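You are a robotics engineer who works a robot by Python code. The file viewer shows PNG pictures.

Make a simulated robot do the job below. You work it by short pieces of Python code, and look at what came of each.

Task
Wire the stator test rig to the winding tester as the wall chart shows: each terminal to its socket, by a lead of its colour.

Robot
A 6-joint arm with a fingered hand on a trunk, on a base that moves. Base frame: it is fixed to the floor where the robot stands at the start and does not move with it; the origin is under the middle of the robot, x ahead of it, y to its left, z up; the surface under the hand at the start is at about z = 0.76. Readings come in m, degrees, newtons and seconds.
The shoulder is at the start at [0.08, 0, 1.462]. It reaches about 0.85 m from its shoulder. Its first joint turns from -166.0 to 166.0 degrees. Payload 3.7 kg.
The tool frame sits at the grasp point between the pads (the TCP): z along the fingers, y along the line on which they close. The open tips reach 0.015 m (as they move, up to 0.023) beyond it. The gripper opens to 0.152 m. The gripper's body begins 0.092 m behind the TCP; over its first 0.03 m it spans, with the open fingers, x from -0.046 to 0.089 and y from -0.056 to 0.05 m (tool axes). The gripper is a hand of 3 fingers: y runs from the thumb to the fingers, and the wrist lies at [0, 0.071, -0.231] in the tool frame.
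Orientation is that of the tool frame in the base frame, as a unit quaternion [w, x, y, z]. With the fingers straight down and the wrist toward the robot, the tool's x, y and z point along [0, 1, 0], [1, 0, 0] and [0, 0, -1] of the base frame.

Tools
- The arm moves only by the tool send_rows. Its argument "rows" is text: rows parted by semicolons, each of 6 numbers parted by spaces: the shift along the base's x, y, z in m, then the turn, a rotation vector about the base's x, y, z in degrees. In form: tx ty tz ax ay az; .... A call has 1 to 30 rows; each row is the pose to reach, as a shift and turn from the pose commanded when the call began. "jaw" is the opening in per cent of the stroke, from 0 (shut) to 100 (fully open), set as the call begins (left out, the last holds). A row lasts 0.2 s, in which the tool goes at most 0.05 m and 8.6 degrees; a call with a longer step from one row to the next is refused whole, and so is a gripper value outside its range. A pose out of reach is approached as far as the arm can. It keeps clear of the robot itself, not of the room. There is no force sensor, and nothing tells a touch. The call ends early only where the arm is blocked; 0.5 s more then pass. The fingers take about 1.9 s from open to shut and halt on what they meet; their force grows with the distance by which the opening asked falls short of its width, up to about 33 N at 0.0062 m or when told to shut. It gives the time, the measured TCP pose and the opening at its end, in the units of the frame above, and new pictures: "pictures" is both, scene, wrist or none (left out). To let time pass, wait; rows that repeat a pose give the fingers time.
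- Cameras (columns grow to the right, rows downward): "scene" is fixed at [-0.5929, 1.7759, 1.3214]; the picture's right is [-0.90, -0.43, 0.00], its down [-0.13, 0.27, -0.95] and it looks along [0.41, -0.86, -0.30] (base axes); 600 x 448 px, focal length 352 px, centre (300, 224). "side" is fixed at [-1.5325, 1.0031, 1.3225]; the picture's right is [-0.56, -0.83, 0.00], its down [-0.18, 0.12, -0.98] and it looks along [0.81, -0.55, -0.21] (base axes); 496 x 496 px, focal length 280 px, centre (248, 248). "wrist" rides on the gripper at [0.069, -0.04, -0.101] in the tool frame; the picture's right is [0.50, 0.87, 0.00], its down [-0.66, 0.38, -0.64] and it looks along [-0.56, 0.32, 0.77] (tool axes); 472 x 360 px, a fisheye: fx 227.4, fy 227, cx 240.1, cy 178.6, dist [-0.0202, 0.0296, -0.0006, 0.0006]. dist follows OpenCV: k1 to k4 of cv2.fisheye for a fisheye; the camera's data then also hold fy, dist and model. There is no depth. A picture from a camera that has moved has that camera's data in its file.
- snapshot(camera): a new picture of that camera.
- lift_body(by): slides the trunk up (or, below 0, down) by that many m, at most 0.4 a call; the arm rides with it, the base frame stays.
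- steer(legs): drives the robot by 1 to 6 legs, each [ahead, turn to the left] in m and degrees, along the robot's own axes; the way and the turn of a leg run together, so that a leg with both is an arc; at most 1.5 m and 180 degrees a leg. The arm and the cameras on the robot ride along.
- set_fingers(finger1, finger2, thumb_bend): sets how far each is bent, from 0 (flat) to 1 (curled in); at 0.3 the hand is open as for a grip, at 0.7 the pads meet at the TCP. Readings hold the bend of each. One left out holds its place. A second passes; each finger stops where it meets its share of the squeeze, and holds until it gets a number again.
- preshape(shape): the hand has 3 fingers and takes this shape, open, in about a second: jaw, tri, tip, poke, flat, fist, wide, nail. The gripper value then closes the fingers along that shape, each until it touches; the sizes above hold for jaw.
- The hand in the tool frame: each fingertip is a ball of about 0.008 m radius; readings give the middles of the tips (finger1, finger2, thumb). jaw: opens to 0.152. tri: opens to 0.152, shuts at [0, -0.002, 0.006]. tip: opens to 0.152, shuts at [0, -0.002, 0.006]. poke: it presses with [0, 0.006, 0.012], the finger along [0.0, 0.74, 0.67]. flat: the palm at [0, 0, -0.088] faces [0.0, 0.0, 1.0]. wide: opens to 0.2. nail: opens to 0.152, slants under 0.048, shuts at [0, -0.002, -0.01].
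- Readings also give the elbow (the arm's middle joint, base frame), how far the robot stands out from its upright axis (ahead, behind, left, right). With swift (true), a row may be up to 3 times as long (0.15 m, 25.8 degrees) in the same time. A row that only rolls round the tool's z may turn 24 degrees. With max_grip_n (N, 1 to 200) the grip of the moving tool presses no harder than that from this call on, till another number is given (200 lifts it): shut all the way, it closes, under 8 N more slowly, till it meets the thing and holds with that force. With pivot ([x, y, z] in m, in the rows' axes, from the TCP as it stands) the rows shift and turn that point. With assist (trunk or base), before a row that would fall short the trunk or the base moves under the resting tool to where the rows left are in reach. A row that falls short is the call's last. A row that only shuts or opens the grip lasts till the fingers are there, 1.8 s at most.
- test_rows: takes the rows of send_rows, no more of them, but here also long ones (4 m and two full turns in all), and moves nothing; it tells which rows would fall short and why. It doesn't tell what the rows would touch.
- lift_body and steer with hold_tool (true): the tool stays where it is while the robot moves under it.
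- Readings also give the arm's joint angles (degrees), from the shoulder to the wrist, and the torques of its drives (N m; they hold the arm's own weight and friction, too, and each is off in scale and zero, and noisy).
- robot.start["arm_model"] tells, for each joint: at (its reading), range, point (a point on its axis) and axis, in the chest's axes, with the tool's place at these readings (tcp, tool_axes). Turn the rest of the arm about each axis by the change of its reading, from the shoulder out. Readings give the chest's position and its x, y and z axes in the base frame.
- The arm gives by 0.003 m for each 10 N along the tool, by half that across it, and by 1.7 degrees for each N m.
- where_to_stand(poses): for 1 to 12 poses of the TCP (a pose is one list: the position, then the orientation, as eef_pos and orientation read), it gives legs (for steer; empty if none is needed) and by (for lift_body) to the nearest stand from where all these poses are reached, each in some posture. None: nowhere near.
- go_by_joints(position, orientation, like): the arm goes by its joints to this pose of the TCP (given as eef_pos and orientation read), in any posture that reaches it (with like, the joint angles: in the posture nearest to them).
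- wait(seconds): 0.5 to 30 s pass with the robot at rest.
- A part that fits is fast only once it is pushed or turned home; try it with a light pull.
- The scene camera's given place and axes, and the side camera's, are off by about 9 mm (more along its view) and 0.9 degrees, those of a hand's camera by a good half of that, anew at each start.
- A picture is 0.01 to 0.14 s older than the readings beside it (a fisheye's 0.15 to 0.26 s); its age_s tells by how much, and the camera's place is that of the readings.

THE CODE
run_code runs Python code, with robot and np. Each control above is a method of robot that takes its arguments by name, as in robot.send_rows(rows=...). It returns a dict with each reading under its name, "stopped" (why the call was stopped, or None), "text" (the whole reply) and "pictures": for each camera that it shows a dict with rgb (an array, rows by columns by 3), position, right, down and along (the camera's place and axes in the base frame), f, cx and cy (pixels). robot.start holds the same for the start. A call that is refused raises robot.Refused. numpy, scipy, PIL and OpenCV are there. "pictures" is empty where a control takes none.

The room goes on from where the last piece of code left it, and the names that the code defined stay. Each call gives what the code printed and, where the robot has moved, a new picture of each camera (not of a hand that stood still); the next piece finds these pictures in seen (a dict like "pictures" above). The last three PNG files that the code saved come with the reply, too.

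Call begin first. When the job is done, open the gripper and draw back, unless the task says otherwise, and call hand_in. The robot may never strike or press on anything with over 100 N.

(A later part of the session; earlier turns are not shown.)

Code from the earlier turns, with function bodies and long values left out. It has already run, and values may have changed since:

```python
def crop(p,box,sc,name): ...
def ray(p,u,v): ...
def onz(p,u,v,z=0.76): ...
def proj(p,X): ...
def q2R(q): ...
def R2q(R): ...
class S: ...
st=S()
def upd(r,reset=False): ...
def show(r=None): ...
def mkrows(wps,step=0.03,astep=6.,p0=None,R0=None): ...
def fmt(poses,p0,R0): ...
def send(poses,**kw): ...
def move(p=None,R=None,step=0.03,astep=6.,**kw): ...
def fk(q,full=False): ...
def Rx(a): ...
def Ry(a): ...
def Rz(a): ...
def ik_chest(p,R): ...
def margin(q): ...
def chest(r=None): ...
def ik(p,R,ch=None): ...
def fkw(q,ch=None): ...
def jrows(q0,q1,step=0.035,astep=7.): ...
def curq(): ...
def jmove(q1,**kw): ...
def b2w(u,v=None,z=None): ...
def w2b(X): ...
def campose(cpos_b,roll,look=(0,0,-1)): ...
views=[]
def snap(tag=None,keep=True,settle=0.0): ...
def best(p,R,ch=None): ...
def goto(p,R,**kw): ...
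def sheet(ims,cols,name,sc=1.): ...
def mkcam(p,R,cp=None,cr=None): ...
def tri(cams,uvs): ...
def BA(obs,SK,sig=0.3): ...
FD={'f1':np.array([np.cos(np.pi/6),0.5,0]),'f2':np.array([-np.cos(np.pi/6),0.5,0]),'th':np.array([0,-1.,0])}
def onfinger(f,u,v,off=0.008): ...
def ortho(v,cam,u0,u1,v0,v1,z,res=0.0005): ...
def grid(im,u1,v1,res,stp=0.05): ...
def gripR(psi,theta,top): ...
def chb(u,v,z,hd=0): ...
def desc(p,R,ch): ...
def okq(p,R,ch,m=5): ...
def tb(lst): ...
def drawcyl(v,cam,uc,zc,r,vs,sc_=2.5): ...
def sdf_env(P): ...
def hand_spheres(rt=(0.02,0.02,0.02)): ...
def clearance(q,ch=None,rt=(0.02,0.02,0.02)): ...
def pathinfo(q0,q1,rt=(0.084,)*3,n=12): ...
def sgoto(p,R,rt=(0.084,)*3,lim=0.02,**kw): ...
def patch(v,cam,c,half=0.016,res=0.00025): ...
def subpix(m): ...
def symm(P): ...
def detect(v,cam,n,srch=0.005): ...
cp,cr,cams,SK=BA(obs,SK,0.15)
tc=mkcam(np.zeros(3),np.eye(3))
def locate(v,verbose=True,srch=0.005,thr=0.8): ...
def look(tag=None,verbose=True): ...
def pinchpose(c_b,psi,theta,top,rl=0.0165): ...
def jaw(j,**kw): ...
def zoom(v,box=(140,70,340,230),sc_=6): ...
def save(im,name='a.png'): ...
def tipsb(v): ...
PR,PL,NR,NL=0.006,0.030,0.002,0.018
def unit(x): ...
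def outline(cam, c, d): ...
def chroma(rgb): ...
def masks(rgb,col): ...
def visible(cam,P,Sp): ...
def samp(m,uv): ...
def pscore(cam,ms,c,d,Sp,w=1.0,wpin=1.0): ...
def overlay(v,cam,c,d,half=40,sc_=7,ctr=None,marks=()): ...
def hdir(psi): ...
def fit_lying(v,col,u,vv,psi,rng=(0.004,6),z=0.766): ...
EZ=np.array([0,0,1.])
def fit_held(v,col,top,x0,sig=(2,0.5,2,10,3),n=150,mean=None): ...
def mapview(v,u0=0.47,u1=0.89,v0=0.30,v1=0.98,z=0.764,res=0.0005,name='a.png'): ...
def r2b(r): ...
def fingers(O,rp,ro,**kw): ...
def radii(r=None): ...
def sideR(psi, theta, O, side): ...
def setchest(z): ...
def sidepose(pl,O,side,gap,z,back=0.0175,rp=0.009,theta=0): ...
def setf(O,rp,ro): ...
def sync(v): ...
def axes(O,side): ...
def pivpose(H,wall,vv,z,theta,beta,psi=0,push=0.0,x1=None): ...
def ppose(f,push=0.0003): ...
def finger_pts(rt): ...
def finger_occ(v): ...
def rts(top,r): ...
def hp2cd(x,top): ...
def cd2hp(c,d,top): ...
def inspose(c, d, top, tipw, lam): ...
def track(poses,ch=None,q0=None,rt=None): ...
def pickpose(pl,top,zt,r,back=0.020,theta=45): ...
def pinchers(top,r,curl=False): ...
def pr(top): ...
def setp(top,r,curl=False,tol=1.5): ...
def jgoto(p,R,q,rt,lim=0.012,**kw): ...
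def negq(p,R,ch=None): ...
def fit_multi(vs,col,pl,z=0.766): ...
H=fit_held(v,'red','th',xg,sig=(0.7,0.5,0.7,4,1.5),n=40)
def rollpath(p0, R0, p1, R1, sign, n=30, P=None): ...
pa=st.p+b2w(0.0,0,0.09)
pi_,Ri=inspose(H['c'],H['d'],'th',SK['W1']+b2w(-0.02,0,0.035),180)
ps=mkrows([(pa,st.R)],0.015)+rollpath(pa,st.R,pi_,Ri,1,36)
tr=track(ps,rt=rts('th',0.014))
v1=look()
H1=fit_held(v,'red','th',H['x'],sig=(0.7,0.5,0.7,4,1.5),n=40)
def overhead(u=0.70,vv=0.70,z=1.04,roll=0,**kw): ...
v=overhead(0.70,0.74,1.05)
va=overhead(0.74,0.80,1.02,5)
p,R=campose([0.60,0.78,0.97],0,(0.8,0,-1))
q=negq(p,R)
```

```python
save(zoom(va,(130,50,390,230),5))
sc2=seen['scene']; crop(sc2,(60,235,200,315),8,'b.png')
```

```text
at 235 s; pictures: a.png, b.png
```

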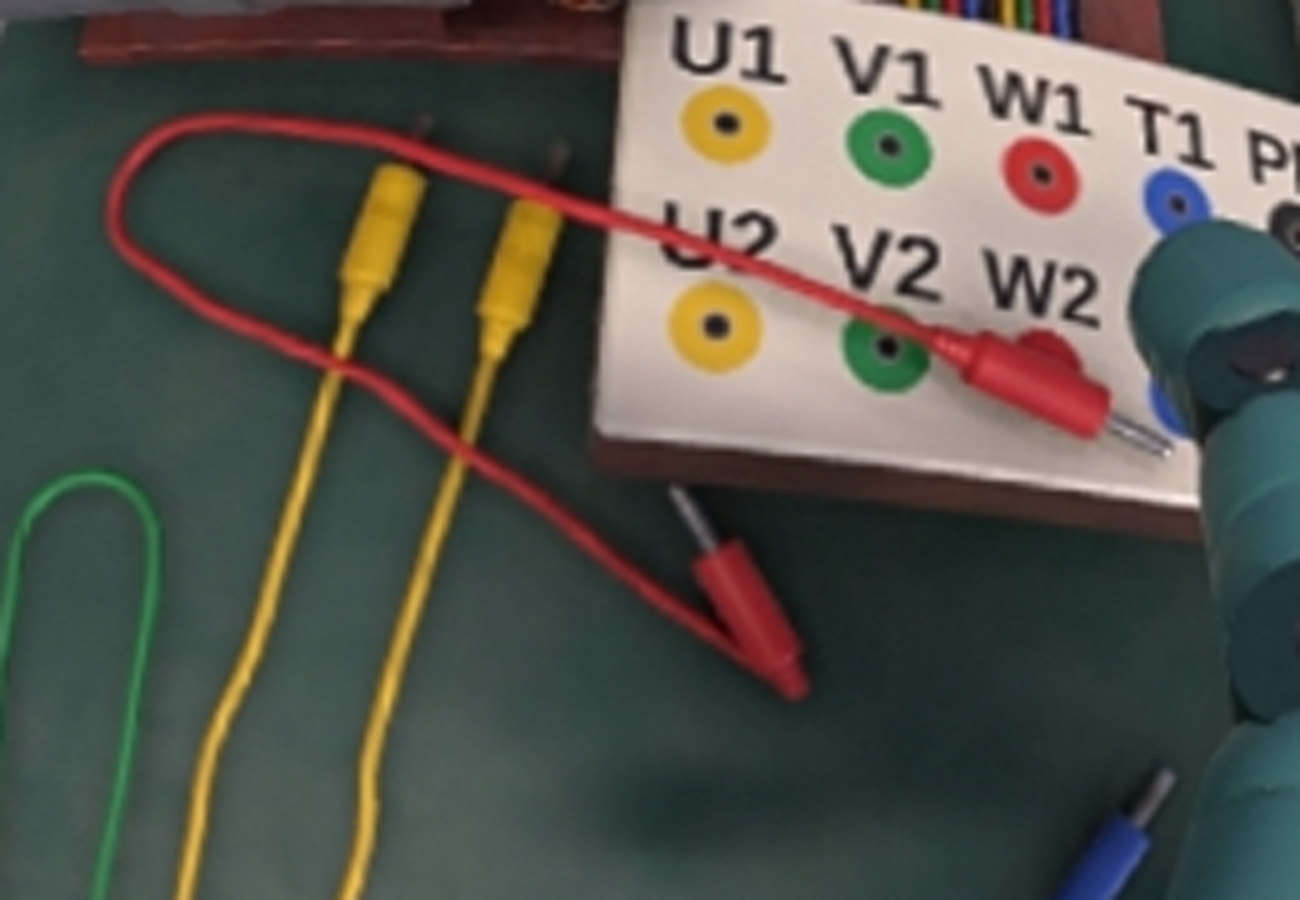

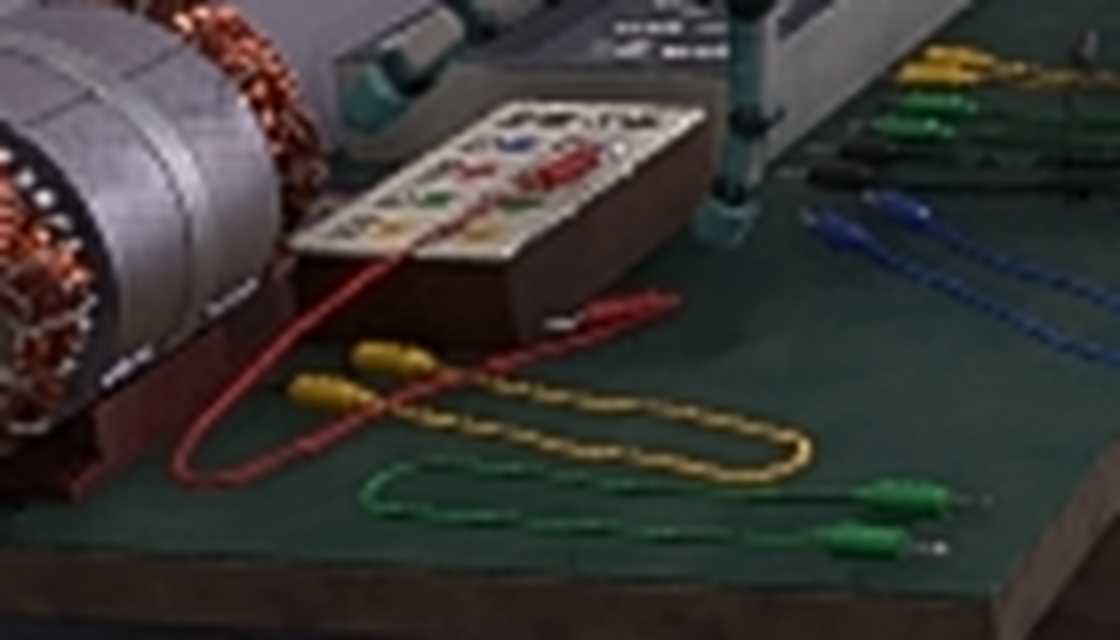

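```python
def pick(pl,top,vo=None,force=5,back=0.020,theta=45,ropen=0.0215,zt=0.7690,zb=0.766,show_=True):
    col=pl['col']; dz=zb-0.766
    robot.send_rows(rows='0 0 0 0 0 0',max_grip_n=200); setp(top,ropen,True)
    ro=ropen+0.001
    p,R=pickpose(pl,top,0.785+dz,ro,back,theta); ph=p+[0,0,0.05]
    qh=negq(ph,R); ps=mkrows([(p,R)],0.012,p0=ph,R0=R); tr=track(ps+[pickpose(pl,top,zt+dz,ro,back,theta)],q0=qh)
    assert qh is not None and tr and tr['margin']>1.5 and tr['jump']<25,tr
    jgoto(ph,R,qh,rts(top,ro)); send(ps)
    v=look(verbose=False); sync(v); pl=fit_multi(([vo] if vo else [])+[v],col,pl,zb); print('plug',pl['b'].round(4),round(pl['psi'],1),round(pl['score']),'nf',v['nf'])
    ims=[overlay(v,v['cam'],pl['c'],pl['d'],45,4)]
    move(*pickpose(pl,top,0.7765+dz,ro,back,theta),step=0.008,astep=3); v=look(verbose=False); sync(v)
    move(*pickpose(pl,top,zt+0.0006+dz,ro,back,theta),step=0.004,max_grip_n=10)
    v=look(); pl=fit_multi([v],col,pl,zb) if False else pl; ims+=[overlay(v,v['cam'],pl['c'],pl['d'],45,4)]
    pinchers(top,0.017); move(*pickpose(pl,top,zt+dz,0.0150,back,theta),max_grip_n=force)
    pinchers(top,0.007); st.r=robot.wait(seconds=0.7); print('fingers',radii())
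    vg=look(); plg=fit_multi([vg],col,pl,zb); ims+=[overlay(vg,vg['cam'],plg['c'],plg['d'],45,4)]
    xg=cd2hp(vg['R'].T@(plg['c']-vg['p']),vg['R'].T@plg['d'],top); print('grip',xg.round(1),round(plg['score']))
    c,d,P=hp2cd(xg,top); H=dict(x=xg,c=c,d=d,P=P,tip=c+d*NL,col=col,top=top)
    return H,ims
def check(H,sig=(1.0,0.5,0.7,5,2),v=None,n=40):
    v=v or look(verbose=False); H1=fit_held(v,H['col'],H['top'],H['x'],sig=sig,n=n); print('t',st.r['t'],H1['x'].round(1),round(H1['score']),radii()); return H1,v
vo=views[-2]
pl=fit_lying(vo,'blue',0.707,0.652,-30); print(pl['b'],pl['psi'],pl['score'])
for top in('th','f1'): print(top,desc(*pickpose(pl,top,0.77,0.02),chest()))
H,ims=pick(pl,'f1',vo,force=5)
move(st.p+[0,0,0.010],step=0.004)
for i in range(3):
    H1,v=check(H); robot.wait(seconds=4)
ims.append(overlay(v,tc,H['c'],H['d'],45,4)); sheet(ims,4,'a.png')
```

```text
[0.70743026 0.65350068 0.766     ] -34.48437712263852 40.33858871459961
th -89,-72,-75 e74
f1 5,-52,97 e98
plug [0.7065 0.6531 0.766 ] -31.3 64 nf 8
loc n=2 med px 0.02 true-cmd mm [1.2 1.5 2.2] deg [-0.1  -0.11 -0.12] true-read [-1.1 -0.  -1.2]
fingers [(-20.7, -47.3), (21.3, 5.2), (-0.1, -3.0)]
loc n=2 med px 0.03 true-cmd mm [-0.3 -0.   1.4] deg [-0.22  0.03 -0.06] true-read [-0.5  0.  -0.3]
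grip [-5.1 -2.3 20.3 44.9  3.5] 27
t 251.6 [-6.6 -2.8 19.9 36.3  2.6] 16 [(-20.7, -47.3), (21.5, 5.2), (-0.1, -3.0)]
t 256.1 [-6.8 -2.9 20.  36.5  3. ] 17 [(-20.7, -47.3), (21.5, 5.2), (-0.1, -3.0)]
t 260.6 [-6.7 -2.8 19.9 36.5  2.7] 17 [(-20.7, -47.3), (21.5, 5.2), (-0.1, -3.0)]
at 265 s; pictures: scene, wrist, side, a.png
```

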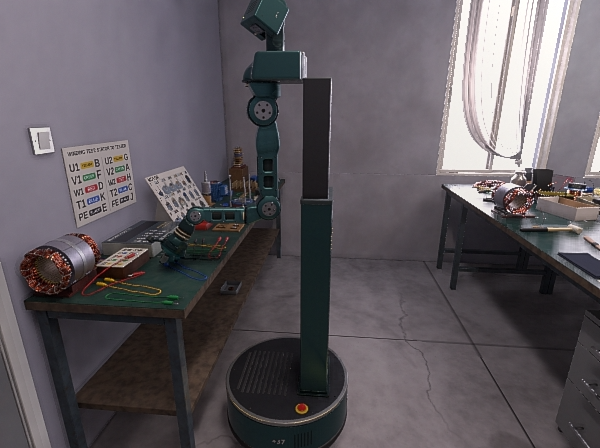

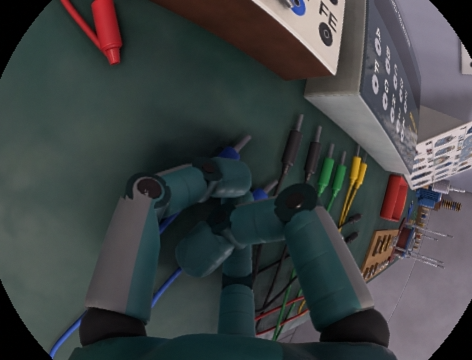

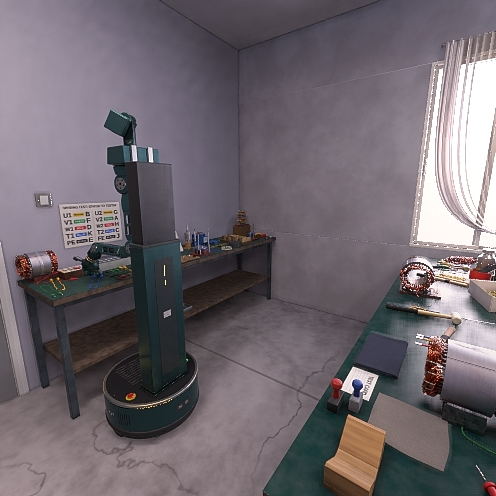

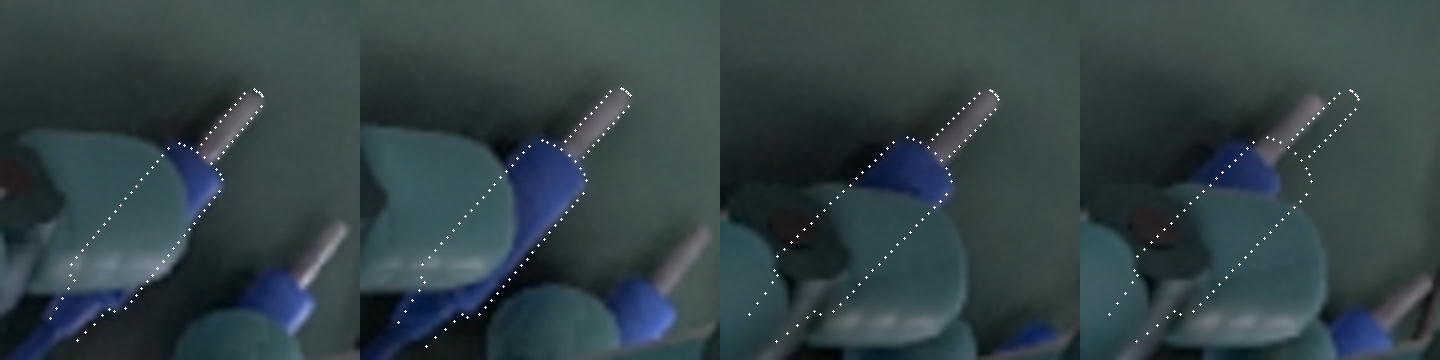

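```python
print(st.r['text'])
move(st.p+[0,0,0.05],step=0.01); st.r=robot.wait(seconds=1); print(radii(),st.r['bend'])
jaw(30,max_grip_n=200); print(radii(),st.r['bend'])
for kw in [dict(finger1=1.0),dict(finger1=1.0),dict(finger2=0.65,thumb_bend=0.65),dict(finger2=0.68,thumb_bend=0.68),dict(finger2=0.705,thumb_bend=0.705),None,None,dict(finger2=0.63,thumb_bend=0.63),None]:
    st.r=robot.set_fingers(**kw) if kw else robot.wait(seconds=1.5); print(kw,radii(),st.r['bend'],st.r['gripper_width'])
```

```text
t: 260.6
eef_pos: [0.4228, 0.8592, 0.7881]
orientation: [0.136, 0.911, 0.15, 0.358]
gripper_width: 0.0346
shape: fingers
bend: [1.0, 0.63, 0.72]
fingertips: [[-0.0175, -0.0111, -0.0473], [-0.0185, 0.011, 0.0052], [0.0, 0.0001, -0.003]]
joint angles: [-16.5, -8.0, 0.0, 101.0, 9.7, -54.3, 91.3]
joint torques: [0.46, 4.24, -0.48, 5.64, 0.11, 0.46, 0.02]
elbow: [0.0617, 0.6685, 0.9942]
trunk travel left (down, up): [-0.701, 0.139]
robot x, y, heading: [-0.0048, 0.6454, 20.4]
stands out: [0.482, 0.268, 0.304, 0.304]
chest position: [-0.0011, 0.6485, 1.3391]
chest axes: [[0.9383, 0.3458, 0.0], [-0.3458, 0.9383, 0.0], [0.0, 0.0, 1.0]]
[(-20.7, -47.3), (21.5, 5.2), (0.2, -2.6)] [1.0, 0.63, 0.72]
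[(30.4, 6.0), (31.6, 7.3), (31.2, 6.3)] [0.58, 0.58, 0.58]
{'finger1': 1.0} [(-21.8, -30.2), (31.6, 7.3), (31.2, 6.3)] [0.92, 0.58, 0.58] 0.0304
{'finger1': 1.0} [(-21.9, -47.2), (31.6, 7.3), (31.2, 6.3)] [1.0, 0.58, 0.37] 0.0448
{'finger2': 0.65, 'thumb_bend': 0.65} [(-21.9, -47.2), (17.2, 6.4), (10.9, 0.6)] [1.0, 0.65, 0.66] 0.0356
{'finger2': 0.68, 'thumb_bend': 0.68} [(-21.9, -47.2), (11.4, 5.6), (6.5, 1.0)] [1.0, 0.68, 0.69] 0.0363
{'finger2': 0.705, 'thumb_bend': 0.705} [(-21.9, -47.2), (10.9, 6.9), (4.2, 1.8)] [1.0, 0.68, 0.72] 0.0378
None [(-21.9, -47.2), (10.9, 6.9), (4.2, 1.8)] [1.0, 0.68, 0.72] 0.0378
None [(-21.9, -47.2), (10.9, 6.9), (4.2, 1.8)] [1.0, 0.68, 0.72] 0.0378
{'finger2': 0.63, 'thumb_bend': 0.63} [(-21.9, -47.2), (20.3, 6.5), (15.6, 0.8)] [1.0, 0.63, 0.64] 0.0362
None [(-21.9, -47.2), (20.3, 6.5), (15.6, 0.8)] [1.0, 0.63, 0.64] 0.0362
at 278 s; pictures: scene, wrist, side
```

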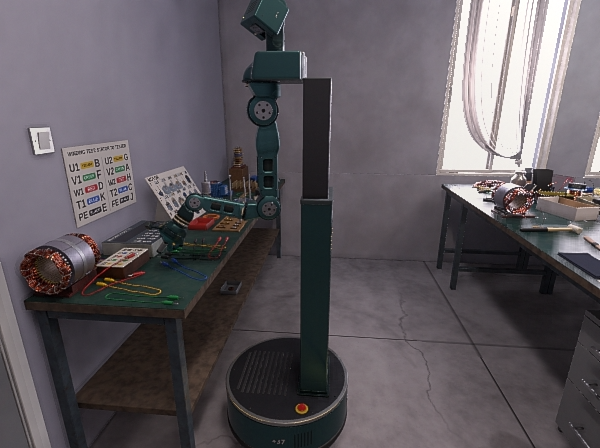

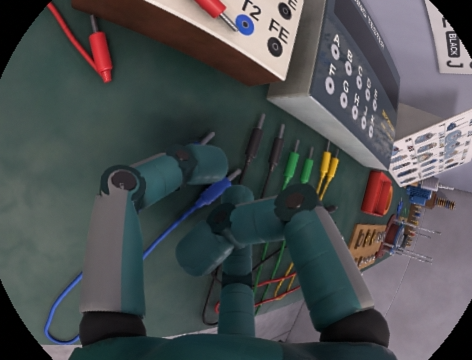

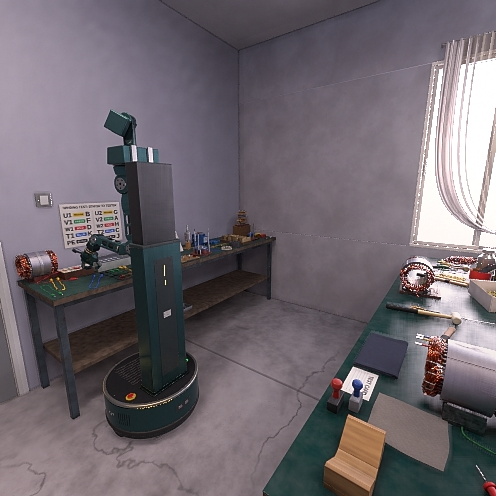

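```python
move(st.p+[0,0,0.04]); jaw(100)
vo=overhead(0.68,0.66,1.03,-5)
pl=fit_lying(vo,'blue',0.707,0.653,-31); print(pl['b'],pl['psi'],pl['score'])
H,ims=pick(pl,'th',vo,force=5,theta=30)
move(st.p+[0,0,0.010],step=0.004)
for i in range(3):
    H1,v=check(H); robot.wait(seconds=4)
ims.append(overlay(v,tc,H['c'],H['d'],45,4)); sheet(ims,4,'a.png')
```

```text
loc n=37 med px 0.03 true-cmd mm [ 0.8 -0.7  0.2] deg [0.05 0.04 0.06] true-read [0.9 0.1 0.5]
[0.70679682 0.65250105 0.766     ] -32.58570314346595 41.46505355834961
plug [0.707  0.6523 0.766 ] -31.8 71 nf 15
loc n=10 med px 0.04 true-cmd mm [-0.1  0.7  0.8] deg [-0.17  0.14 -0.03] true-read [ 0.5  0.6 -1.2]
fingers [(15.7, 6.0), (15.1, 5.8), (-30.2, -40.0)]
loc n=8 med px 0.04 true-cmd mm [-0.   0.8  1.1] deg [-0.26  0.02 -0.19] true-read [ 0.8 -0.1 -0.8]
grip [-4.6  1.5 20.2 59.9 -1.3] 28
t 308.5 [-7.5  2.5 19.6 54.5 -1.5] 22 [(16.3, 7.0), (17.7, 7.1), (-29.6, -40.0)]
t 313.0 [-7.5  2.4 19.5 54.6 -1.6] 22 [(16.3, 7.0), (17.7, 7.1), (-29.5, -40.0)]
t 317.5 [-7.4  2.5 19.6 54.4 -1.5] 22 [(16.3, 7.0), (17.7, 7.1), (-29.7, -40.2)]
at 321 s; pictures: scene, wrist, side, a.png
```

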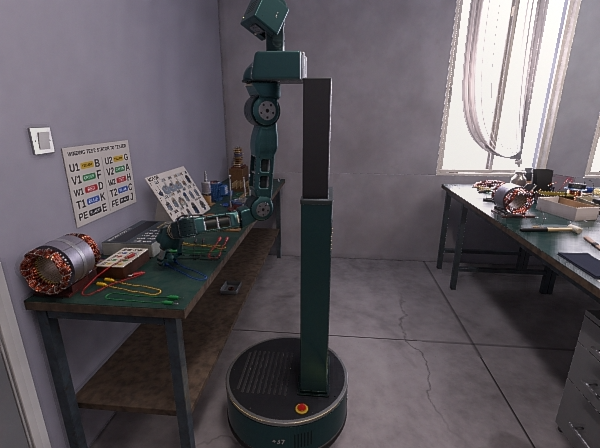

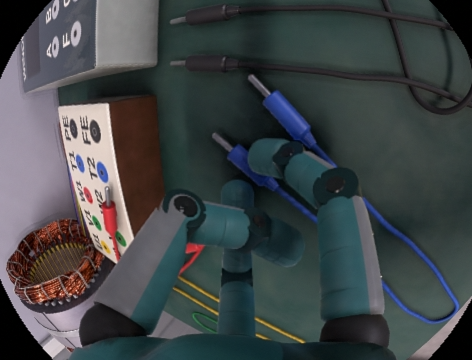

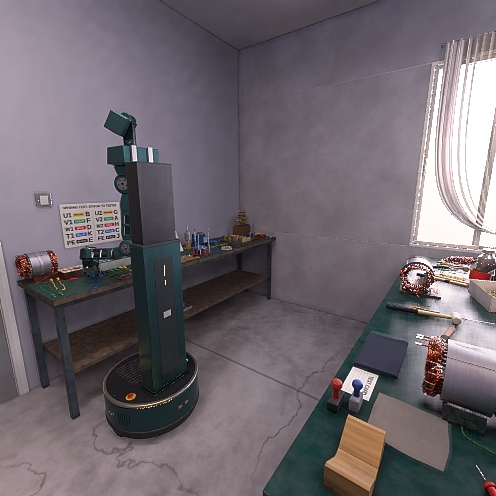

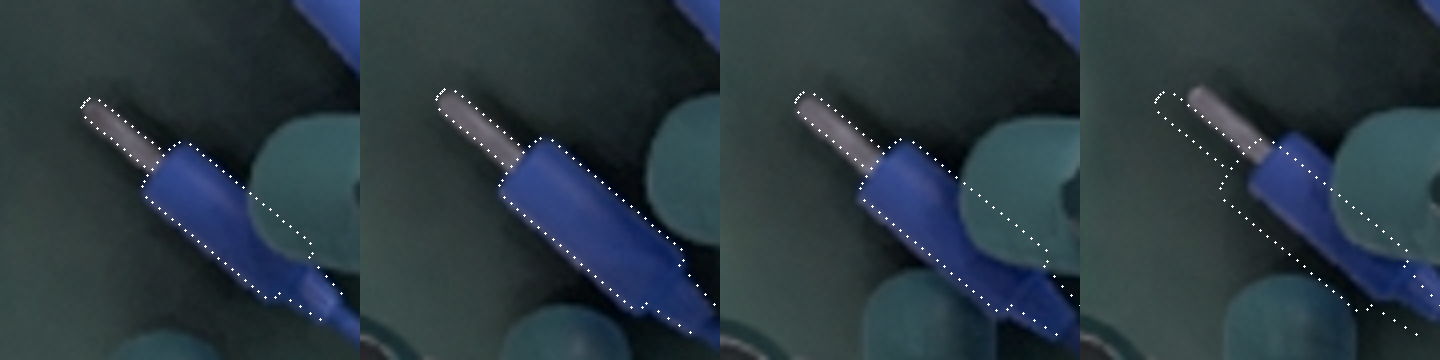

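```python
robot.send_rows(rows='0 0 0 0 0 0',max_grip_n=200); print(setp('th',0.019))
v=look(); sync(v); pl=fit_multi([v,vo],'blue',pl); print(pl['b'],pl['psi'])
move(*pickpose(pl,'th',0.7715,0.0195,theta=30),step=0.004); pinchers('th',0.0155); print(radii())
move(*pickpose(pl,'th',0.7700,0.0145,theta=30),max_grip_n=5); v=look(); print(radii())
pinchers('th',0.007); print(radii()); pinchers('th',0.007); print(radii())
def ongrip(pl,top='th',zb=0.766):
    vg=look(); plg=fit_multi([vg],pl['col'],pl,zb); im=overlay(vg,vg['cam'],plg['c'],plg['d'],45,4)
    xg=cd2hp(vg['R'].T@(plg['c']-vg['p']),vg['R'].T@plg['d'],top); print('grip',xg.round(1),round(plg['score']))
    c,d,P=hp2cd(xg,top); return dict(x=xg,c=c,d=d,P=P,tip=c+d*NL,col=pl['col'],top=top),im
H,im=ongrip(pl); ims=[im]
move(st.p+[0,0,0.008],step=0.004)
for i in range(2):
    H1,v=check(H); robot.wait(seconds=4)
ims.append(overlay(v,tc,H['c'],H['d'],45,4))
pinchers('th',0.007)
for i in range(2):
    H1,v=check(H); robot.wait(seconds=4)
ims.append(overlay(v,tc,H['c'],H['d'],45,4)); sheet(ims,3,'a.png',1.3)
```

```text
[19.7, 19.4]
loc n=13 med px 0.05 true-cmd mm [0.6 0.  0.3] deg [-0.29  0.06 -0.08] true-read [ 0.7 -0.4  0.1]
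[0.70707374 0.65223418 0.766     ] -31.971447031969554
[(15.7, 6.0), (16.4, 6.1), (-29.9, -39.2)]
loc n=8 med px 0.04 true-cmd mm [0.8 0.4 0.2] deg [-0.16 -0.02  0.15] true-read [ 0.7 -0.5 -0.4]
[(15.7, 6.0), (16.4, 6.1), (-29.7, -41.5)]
[(13.9, 6.8), (14.1, 7.5), (-28.3, -40.3)]
[(13.9, 6.8), (14.1, 7.5), (-27.9, -42.4)]
loc n=8 med px 0.04 true-cmd mm [0.2 0.4 0.7] deg [-0.18 -0.    0.14] true-read [ 0.5 -1.  -0.5]
grip [-5.   1.6 21.4 59.9 -1.5] 29
t 329.9 [-5.4  1.8 21.2 58.2 -2.2] 29 [(13.2, 7.8), (14.5, 7.9), (-28.4, -42.7)]
t 334.4 [-5.6  1.9 21.2 58.8 -2.1] 30 [(13.2, 7.8), (14.5, 7.9), (-29.2, -43.9)]
t 339.7 [-5.3  1.8 21.3 58.2 -1.1] 29 [(12.9, 8.3), (14.5, 7.9), (-28.0, -43.6)]
t 344.2 [-5.2  1.7 21.3 58.5 -1.7] 28 [(12.9, 8.3), (14.5, 7.9), (-28.0, -43.6)]
at 348 s; pictures: scene, wrist, side, a.png
```

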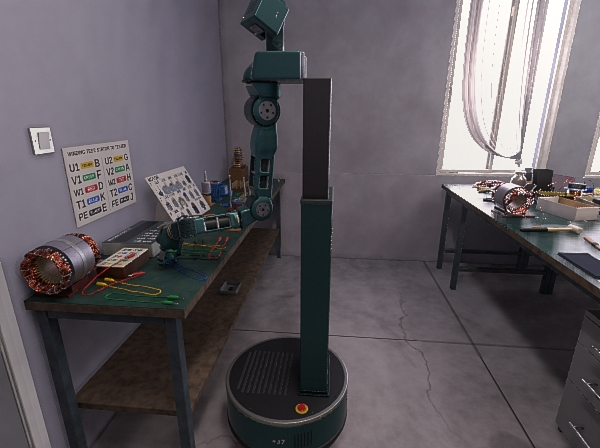

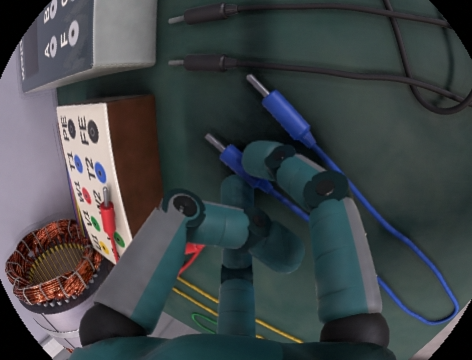

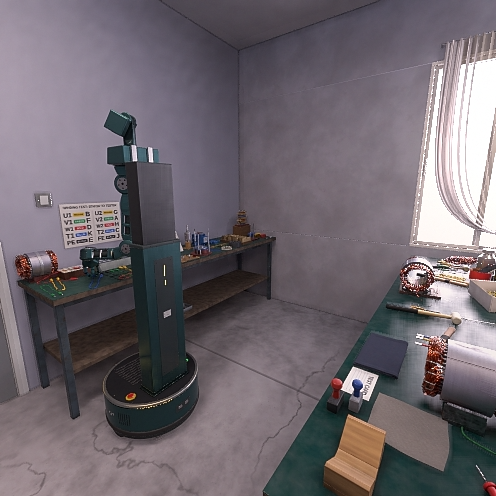

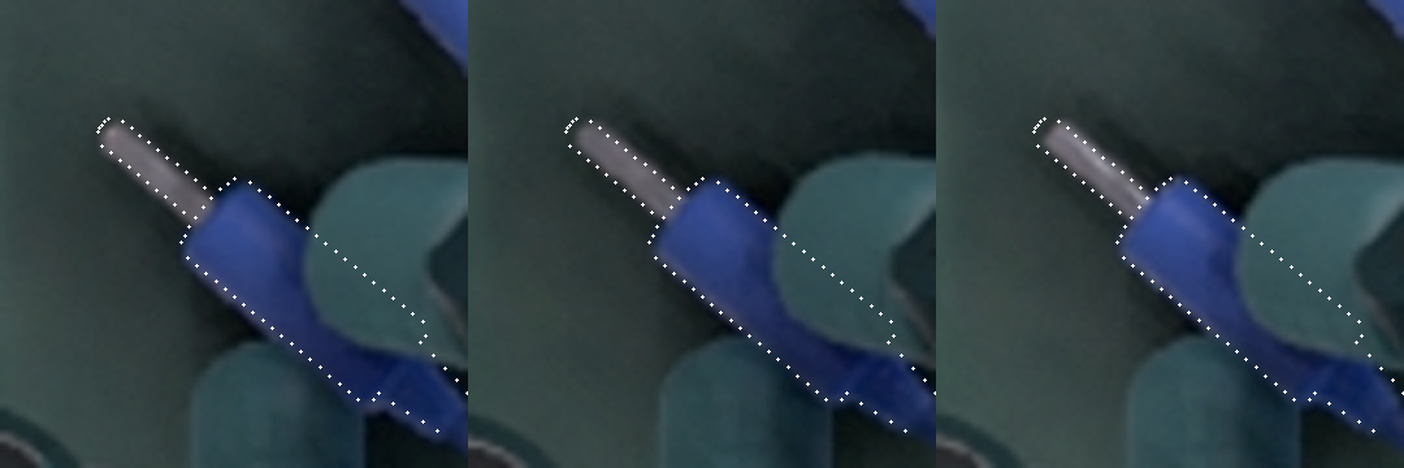

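```python
H=H1; psi=pl['psi']; tipw=st.p+st.R@H['tip']; tipw[2]=0.768; ims=[]
for th in (20,10,0,-10,-20,-30):
    R=gripR(psi,th,'th'); p=tipw-R@H['tip']; p[2]=max(p[2],st.p[2]); ps=mkrows([(p,R)],0.01,3.5); tr=track(ps,rt=rts('th',0.014))
    if not tr or tr['margin']<1: print(th,tr); break
    send(ps); H1,v=check(H); ims.append(overlay(v,tc,H['c'],H['d'],90,2.5,ctr=(265,175)))
    if H1['score']<15: break
sheet(ims,3,'a.png')
```

```text
t 349.6 [-5.1  1.8 21.6 59.5 -1.1] 32 [(12.9, 8.3), (14.5, 7.9), (-28.0, -43.6)]
t 351.1 [-5.2  1.7 21.5 59.2 -2. ] 32 [(12.9, 8.3), (14.5, 7.9), (-28.0, -43.6)]
t 352.5 [-5.3  1.7 21.5 58.9 -2.1] 32 [(12.9, 8.3), (14.5, 7.9), (-28.0, -43.6)]
t 354.2 [-5.3  1.7 21.3 60.8 -1.1] 34 [(12.9, 8.3), (14.5, 7.9), (-28.0, -43.6)]
t 355.6 [-5.3  1.7 21.  65.7 -1.6] 32 [(12.9, 8.3), (14.5, 7.9), (-28.0, -43.6)]
t 357.1 [-5.5  1.8 21.2 67.6 -2.5] 31 [(12.9, 8.3), (14.5, 7.9), (-28.0, -43.6)]
at 357 s; pictures: scene, wrist, side, a.png
```

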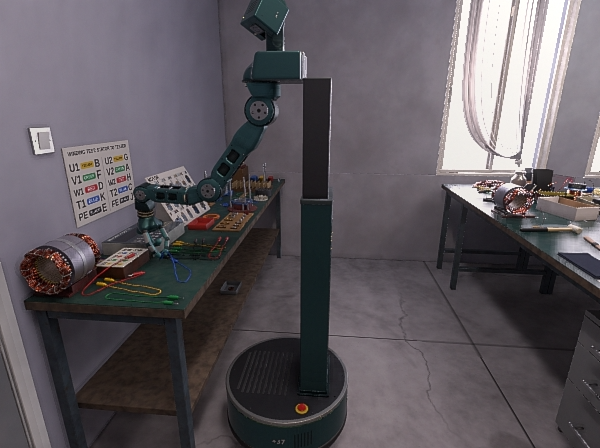

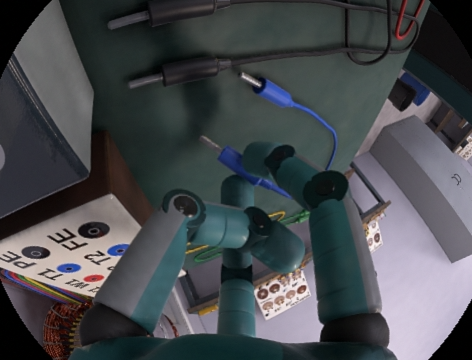

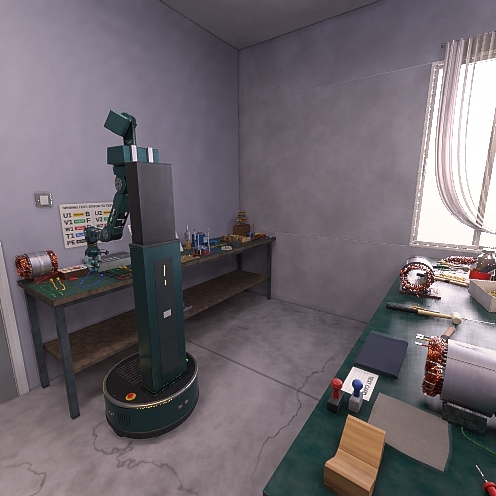

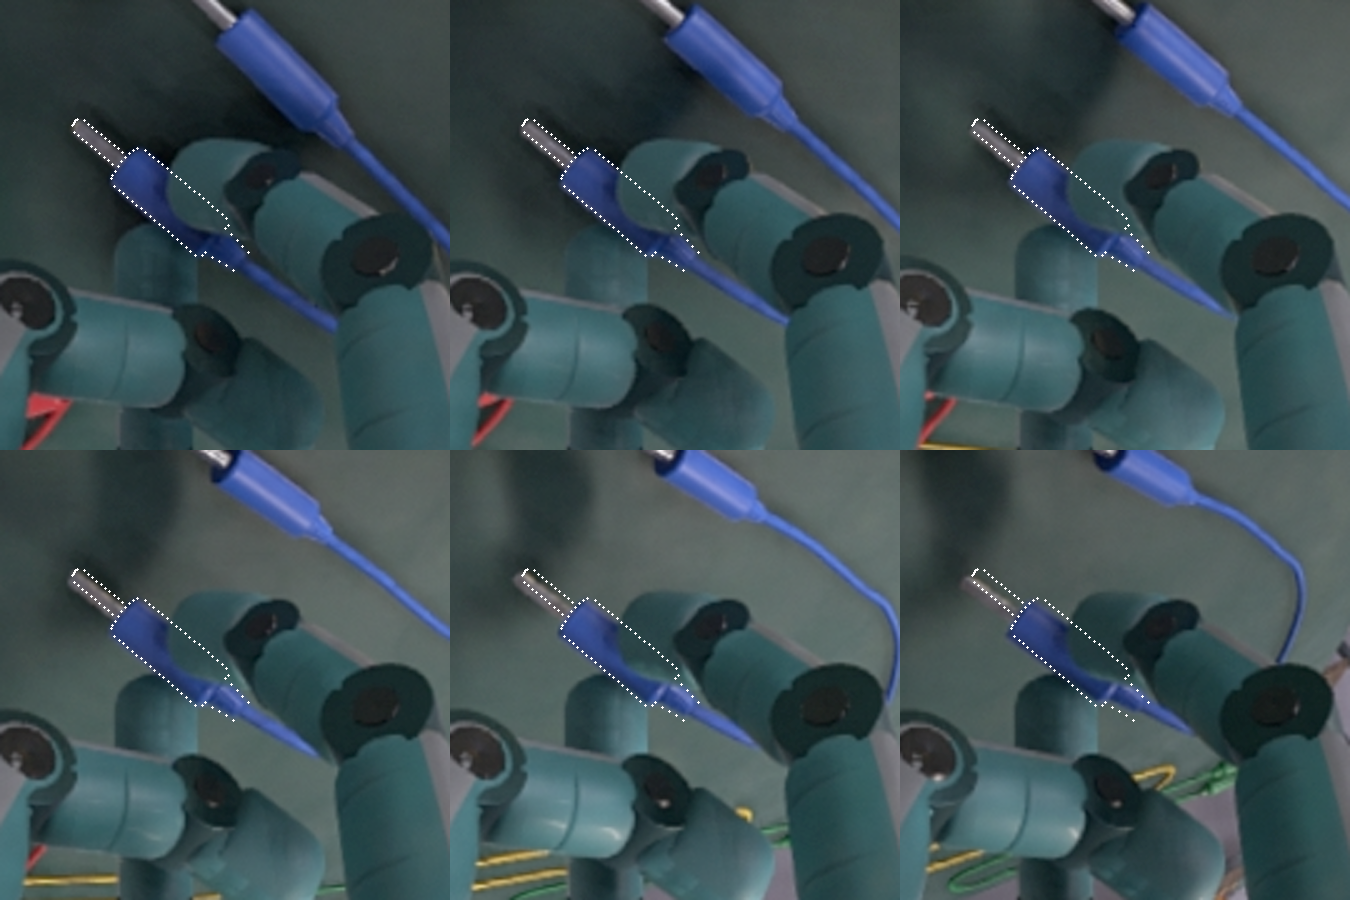

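```python
H=H1; ims=[]
for F in (5,8,12,16,22,33):
    robot.send_rows(rows='0 0 0 0 0 0',max_grip_n=F); pinchers('th',0.007); st.r=robot.wait(seconds=2)
    print(F,end=' '); H1,v=check(H); ims.append(overlay(v,tc,H['c'],H['d'],60,3.5,ctr=(250,170)))
    if H1['score']<15 or H1['x'][0]<-7.5: break
sheet(ims,3,'a.png')
```

```text
5 t 361.1 [-5.7  1.7 21.  68.8 -2.3] 34 [(12.8, 7.0), (12.8, 7.7), (-28.2, -45.1)]
8 t 365.2 [-6.2  2.  21.2 67.7 -1.7] 33 [(12.6, 8.8), (12.5, 7.7), (-29.5, -44.8)]
12 t 369.6 [-5.5  1.7 20.7 65.6 -3.7] -2 [(9.4, 5.6), (8.7, 5.5), (-27.8, -43.4)]
at 370 s; pictures: scene, wrist, side, a.png
```

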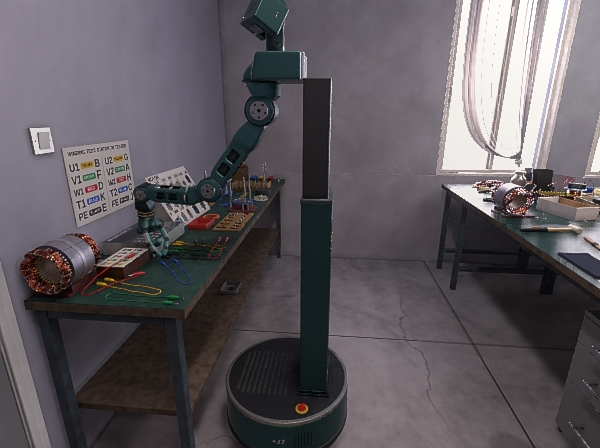

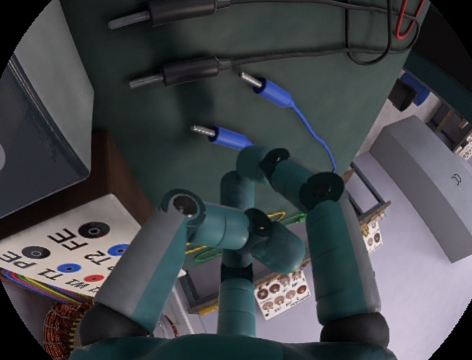

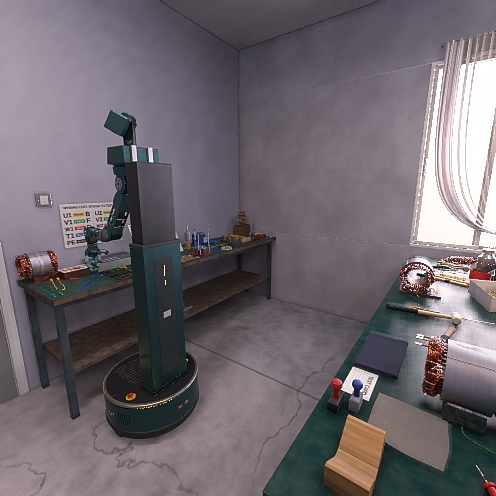

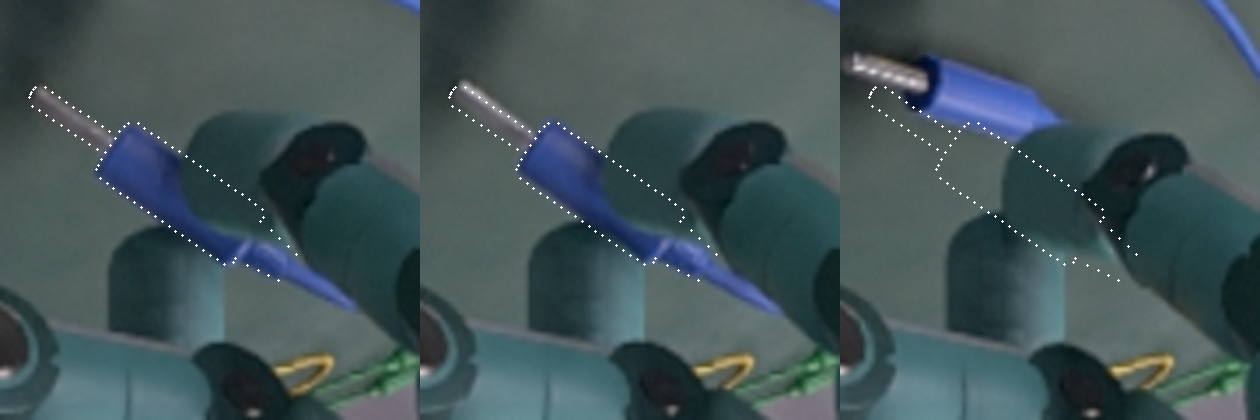

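```python
move(st.p+b2w(-0.01,0,0.07),gripR(psi,10,'th'))
st.r=robot.preshape(shape='nail'); print(radii())
robot.send_rows(rows='0 0 0 0 0 0',max_grip_n=200)
for i in range(2): st.r=robot.set_fingers(finger1=0.675,finger2=0.675,thumb_bend=0.675)
print(radii(),st.r['shape'])
r=send([(st.p+[0,0,0.001],st.R)],jaw=7,max_grip_n=5); print(r['t'],radii(),r['shape'],r['bend'])
for i in range(5):
    st.r=robot.wait(seconds=0.5); print(st.r['t'],radii(),st.r['bend'])
st.r=robot.set_fingers(finger1=0.675,finger2=0.675,thumb_bend=0.675); print(st.r['t'],radii(),st.r['shape'])
for i in range(3):
    st.r=robot.wait(seconds=0.5); print(st.r['t'],radii(),st.r['bend'])
```

```text
[(83.1, 6.9), (83.2, 7.1), (79.7, 6.6)]
[(14.0, 7.2), (13.8, 7.5), (13.6, 6.5)] fingers
375.9 [(30.1, -10.2), (30.1, -9.6), (30.4, -8.5)] nail [0.63, 0.63, 0.42]
376.6 [(15.2, -9.8), (14.7, -9.4), (18.7, -10.1)] [0.72, 0.72, 0.57]
377.3 [(14.2, -9.7), (13.2, -10.3), (14.5, -9.9)] [0.73, 0.73, 0.59]
377.8 [(14.2, -9.7), (14.3, -9.0), (12.6, -9.9)] [0.73, 0.73, 0.6]
378.3 [(14.2, -9.7), (14.3, -9.0), (12.6, -9.9)] [0.73, 0.73, 0.6]
378.8 [(14.2, -9.7), (14.3, -9.0), (12.6, -9.9)] [0.73, 0.73, 0.6]
380.0 [(9.9, -7.7), (8.6, -7.9), (7.8, -4.5)] fingers
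380.5 [(8.4, -6.3), (8.6, -6.3), (7.7, -3.9)] [0.73, 0.73, 0.67]
381.0 [(8.7, -4.7), (9.1, -5.2), (8.3, -1.5)] [0.73, 0.73, 0.67]
381.5 [(8.2, -3.3), (7.8, -2.8), (8.5, -0.7)] [0.73, 0.73, 0.67]
at 381 s; pictures: scene, wrist, side
```

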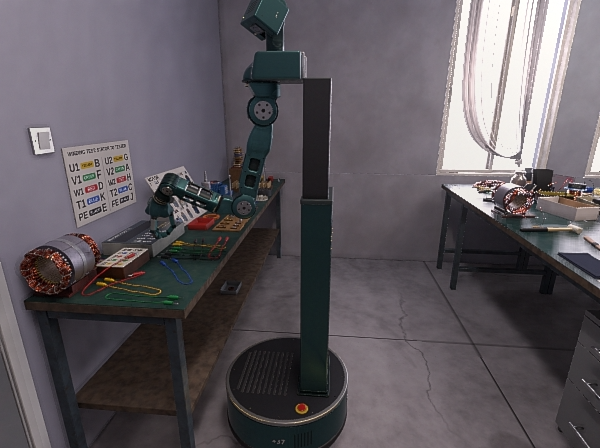

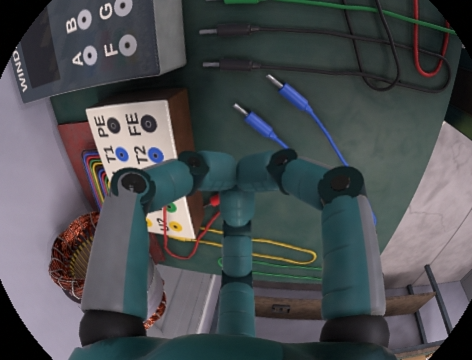

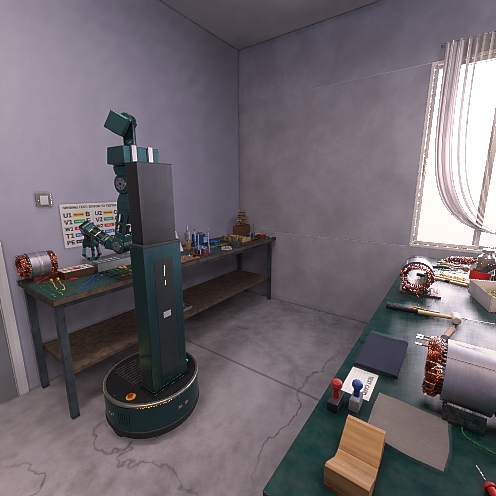

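```python
robot.send_rows(rows='0 0 0 0 0 0',max_grip_n=200); st.r=robot.preshape(shape='nail')
vo=overhead(0.68,0.66,1.03,-5); mapview(vo,v0=0.5,v1=0.85,u0=0.5,u1=0.82,name='b.png',res=0.0004)
pl=fit_lying(vo,'blue',0.709,0.652,-31,rng=(0.01,12)); print(pl['b'],pl['psi'],pl['score'])
save(overlay(vo,vo['cam'],pl['c'],pl['d'],50,5))
for O in FD:
    for sd in(1,-1): print(O,sd,desc(*sidepose(pl,O,sd,0.0125,0.768),chest()))
```

```text
loc n=37 med px 0.03 true-cmd mm [ 0.   0.6 -0.1] deg [ 0.17 -0.02 -0.03] true-read [-1.2 -0.7 -0.3]
[0.71695451 0.64565163 0.766     ] -40.1888594082794 42.25682830810547
f1 1 -
f1 -1 -15,-59,-155 e89
f2 1 -39,-90,-95 e78
f2 -1 37,-102,72 e65
th 1 32,-72,124 e87
th -1 -24,-114,-40 e51
at 395 s; pictures: scene, wrist, side, b.png, a.png
```

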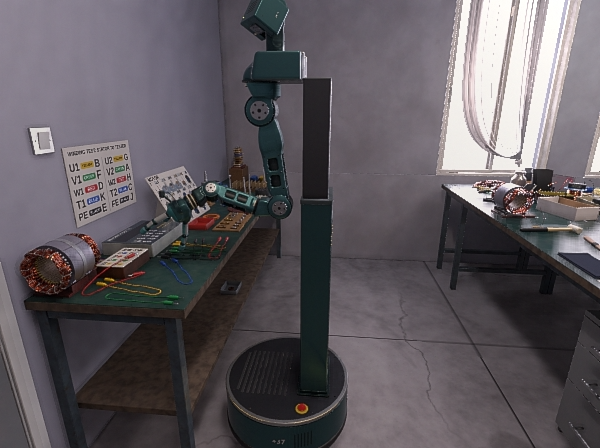

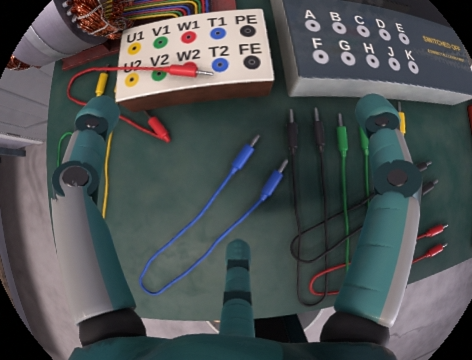

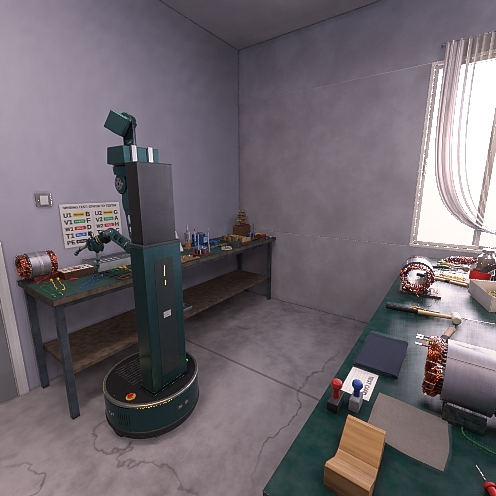

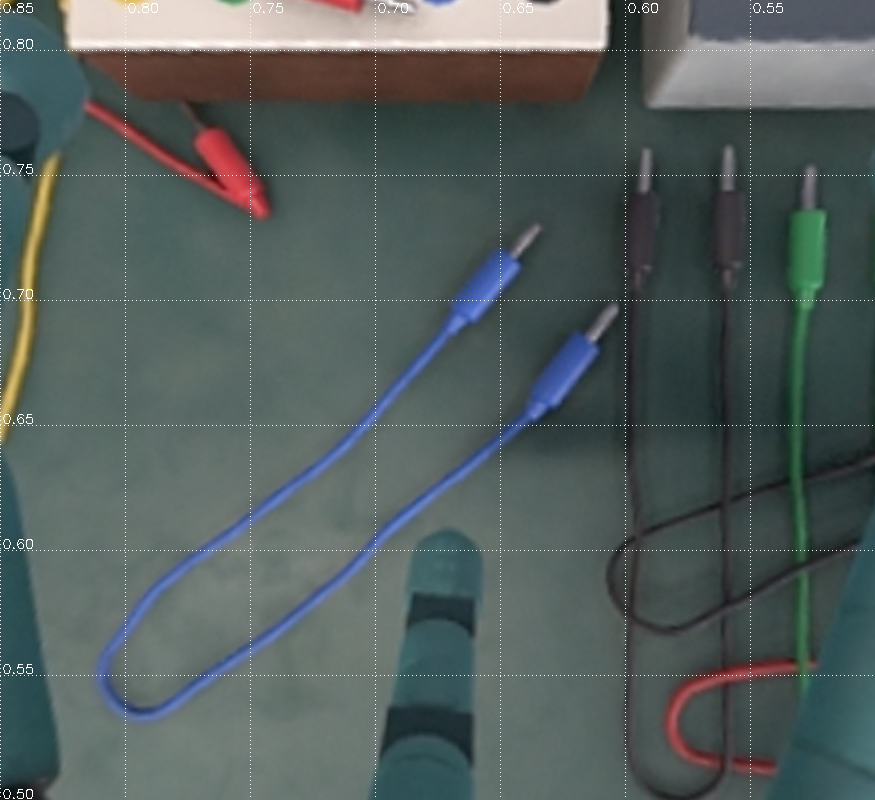

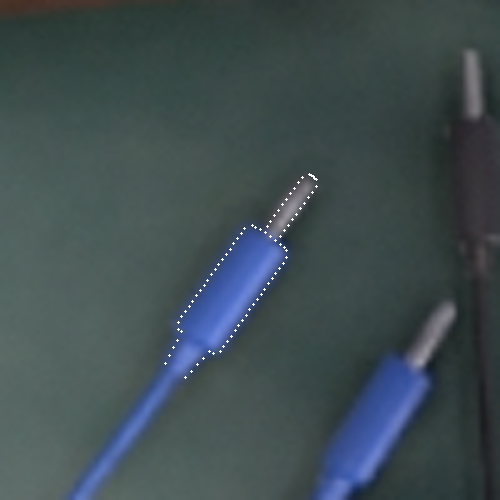

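```python
jaw(20); print(radii())
def nailpose(pl,O,side,o,z,back=0.015):
    R=sideR(pl['psi'],0,O,side); G_=pl['c']-pl['d']*back; G_=np.array([G_[0],G_[1],z])
    return G_-R@(FD[O]*o+EZ*(-0.010)),R
p,R=nailpose(pl,'th',1,0.0065,0.80); jgoto(p,R,negq(p,R),(0.03,)*3,lim=0.0); v=look(); sync(v)
move(*nailpose(pl,'th',1,0.0065,0.775),step=0.008); v=look(); sync(v)
for z in (0.772,0.7705,0.769,0.768,0.767,0.766):
    move(*nailpose(pl,'th',1,0.0065,z)); v=look(); print(z,st.r['joint torques'][1],(v['p']+v['R']@[0,0,-0.010])[2].round(4),radii())
    if (v['p']-v['cp'])[2]>0.0009: break
ims=[overlay(v,v['cam'],pl['c'],pl['d'],55,5,ctr=(238,170))]
jaw(0,max_grip_n=5); st.r=robot.wait(seconds=1); v=look(); print(radii(),v['w']); ims+=[overlay(v,v['cam'],pl['c'],pl['d'],55,5,ctr=(238,170))]
sheet(ims,2,'a.png')
```

```text
[(22.0, -11.3), (22.7, -10.0), (23.2, -9.0)]
loc n=0  true-cmd mm [ 0.2 -0.3 -0.1] deg [ 0.26 -0.02 -0.21] true-read [0. 0. 0.]
loc n=0  true-cmd mm [ 0.3  1.1 -0.2] deg [ 0.26 -0.02 -0.21] true-read [0. 0. 0.]
loc n=0  true-cmd mm [-0.3  0.5 -0.1] deg [ 0.26 -0.02 -0.21] true-read [0. 0. 0.]
0.772 7.73 0.7719 [(23.1, -10.3), (23.7, -10.7), (23.2, -9.0)]
loc n=0  true-cmd mm [-0.1 -0.3 -0.8] deg [ 0.26 -0.02 -0.21] true-read [0. 0. 0.]
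0.7705 8.88 0.7697 [(23.1, -10.3), (23.7, -10.7), (23.2, -9.0)]
loc n=0  true-cmd mm [ 0.3  0.2 -0.6] deg [ 0.26 -0.02 -0.21] true-read [0. 0. 0.]
0.769 7.8 0.7684 [(23.1, -10.3), (23.7, -10.7), (23.2, -9.0)]
loc n=0  true-cmd mm [0.4 0.3 0. ] deg [ 0.26 -0.02 -0.21] true-read [0. 0. 0.]
0.768 7.83 0.768 [(22.7, -10.2), (23.7, -10.7), (23.3, -9.7)]
loc n=0  true-cmd mm [-0.5 -0.5  0.6] deg [ 0.26 -0.02 -0.21] true-read [0. 0. 0.]
0.767 8.18 0.7676 [(22.7, -10.2), (23.7, -10.7), (23.7, -9.9)]
loc n=0  true-cmd mm [-0.3 -0.4  1.9] deg [ 0.3  -0.17 -0.21] true-read [0. 0. 0.]
0.766 6.58 0.7679 [(22.7, -10.2), (23.9, -9.2), (23.3, -10.1)]
loc n=0  true-cmd mm [ 0.1 -0.5 -0.5] deg [ 0.35 -0.07 -0.21] true-read [0. 0. 0.]
[(13.1, -11.8), (14.1, -12.7), (16.8, -10.9)] 0.0175
at 411 s; pictures: scene, wrist, side, a.png
```

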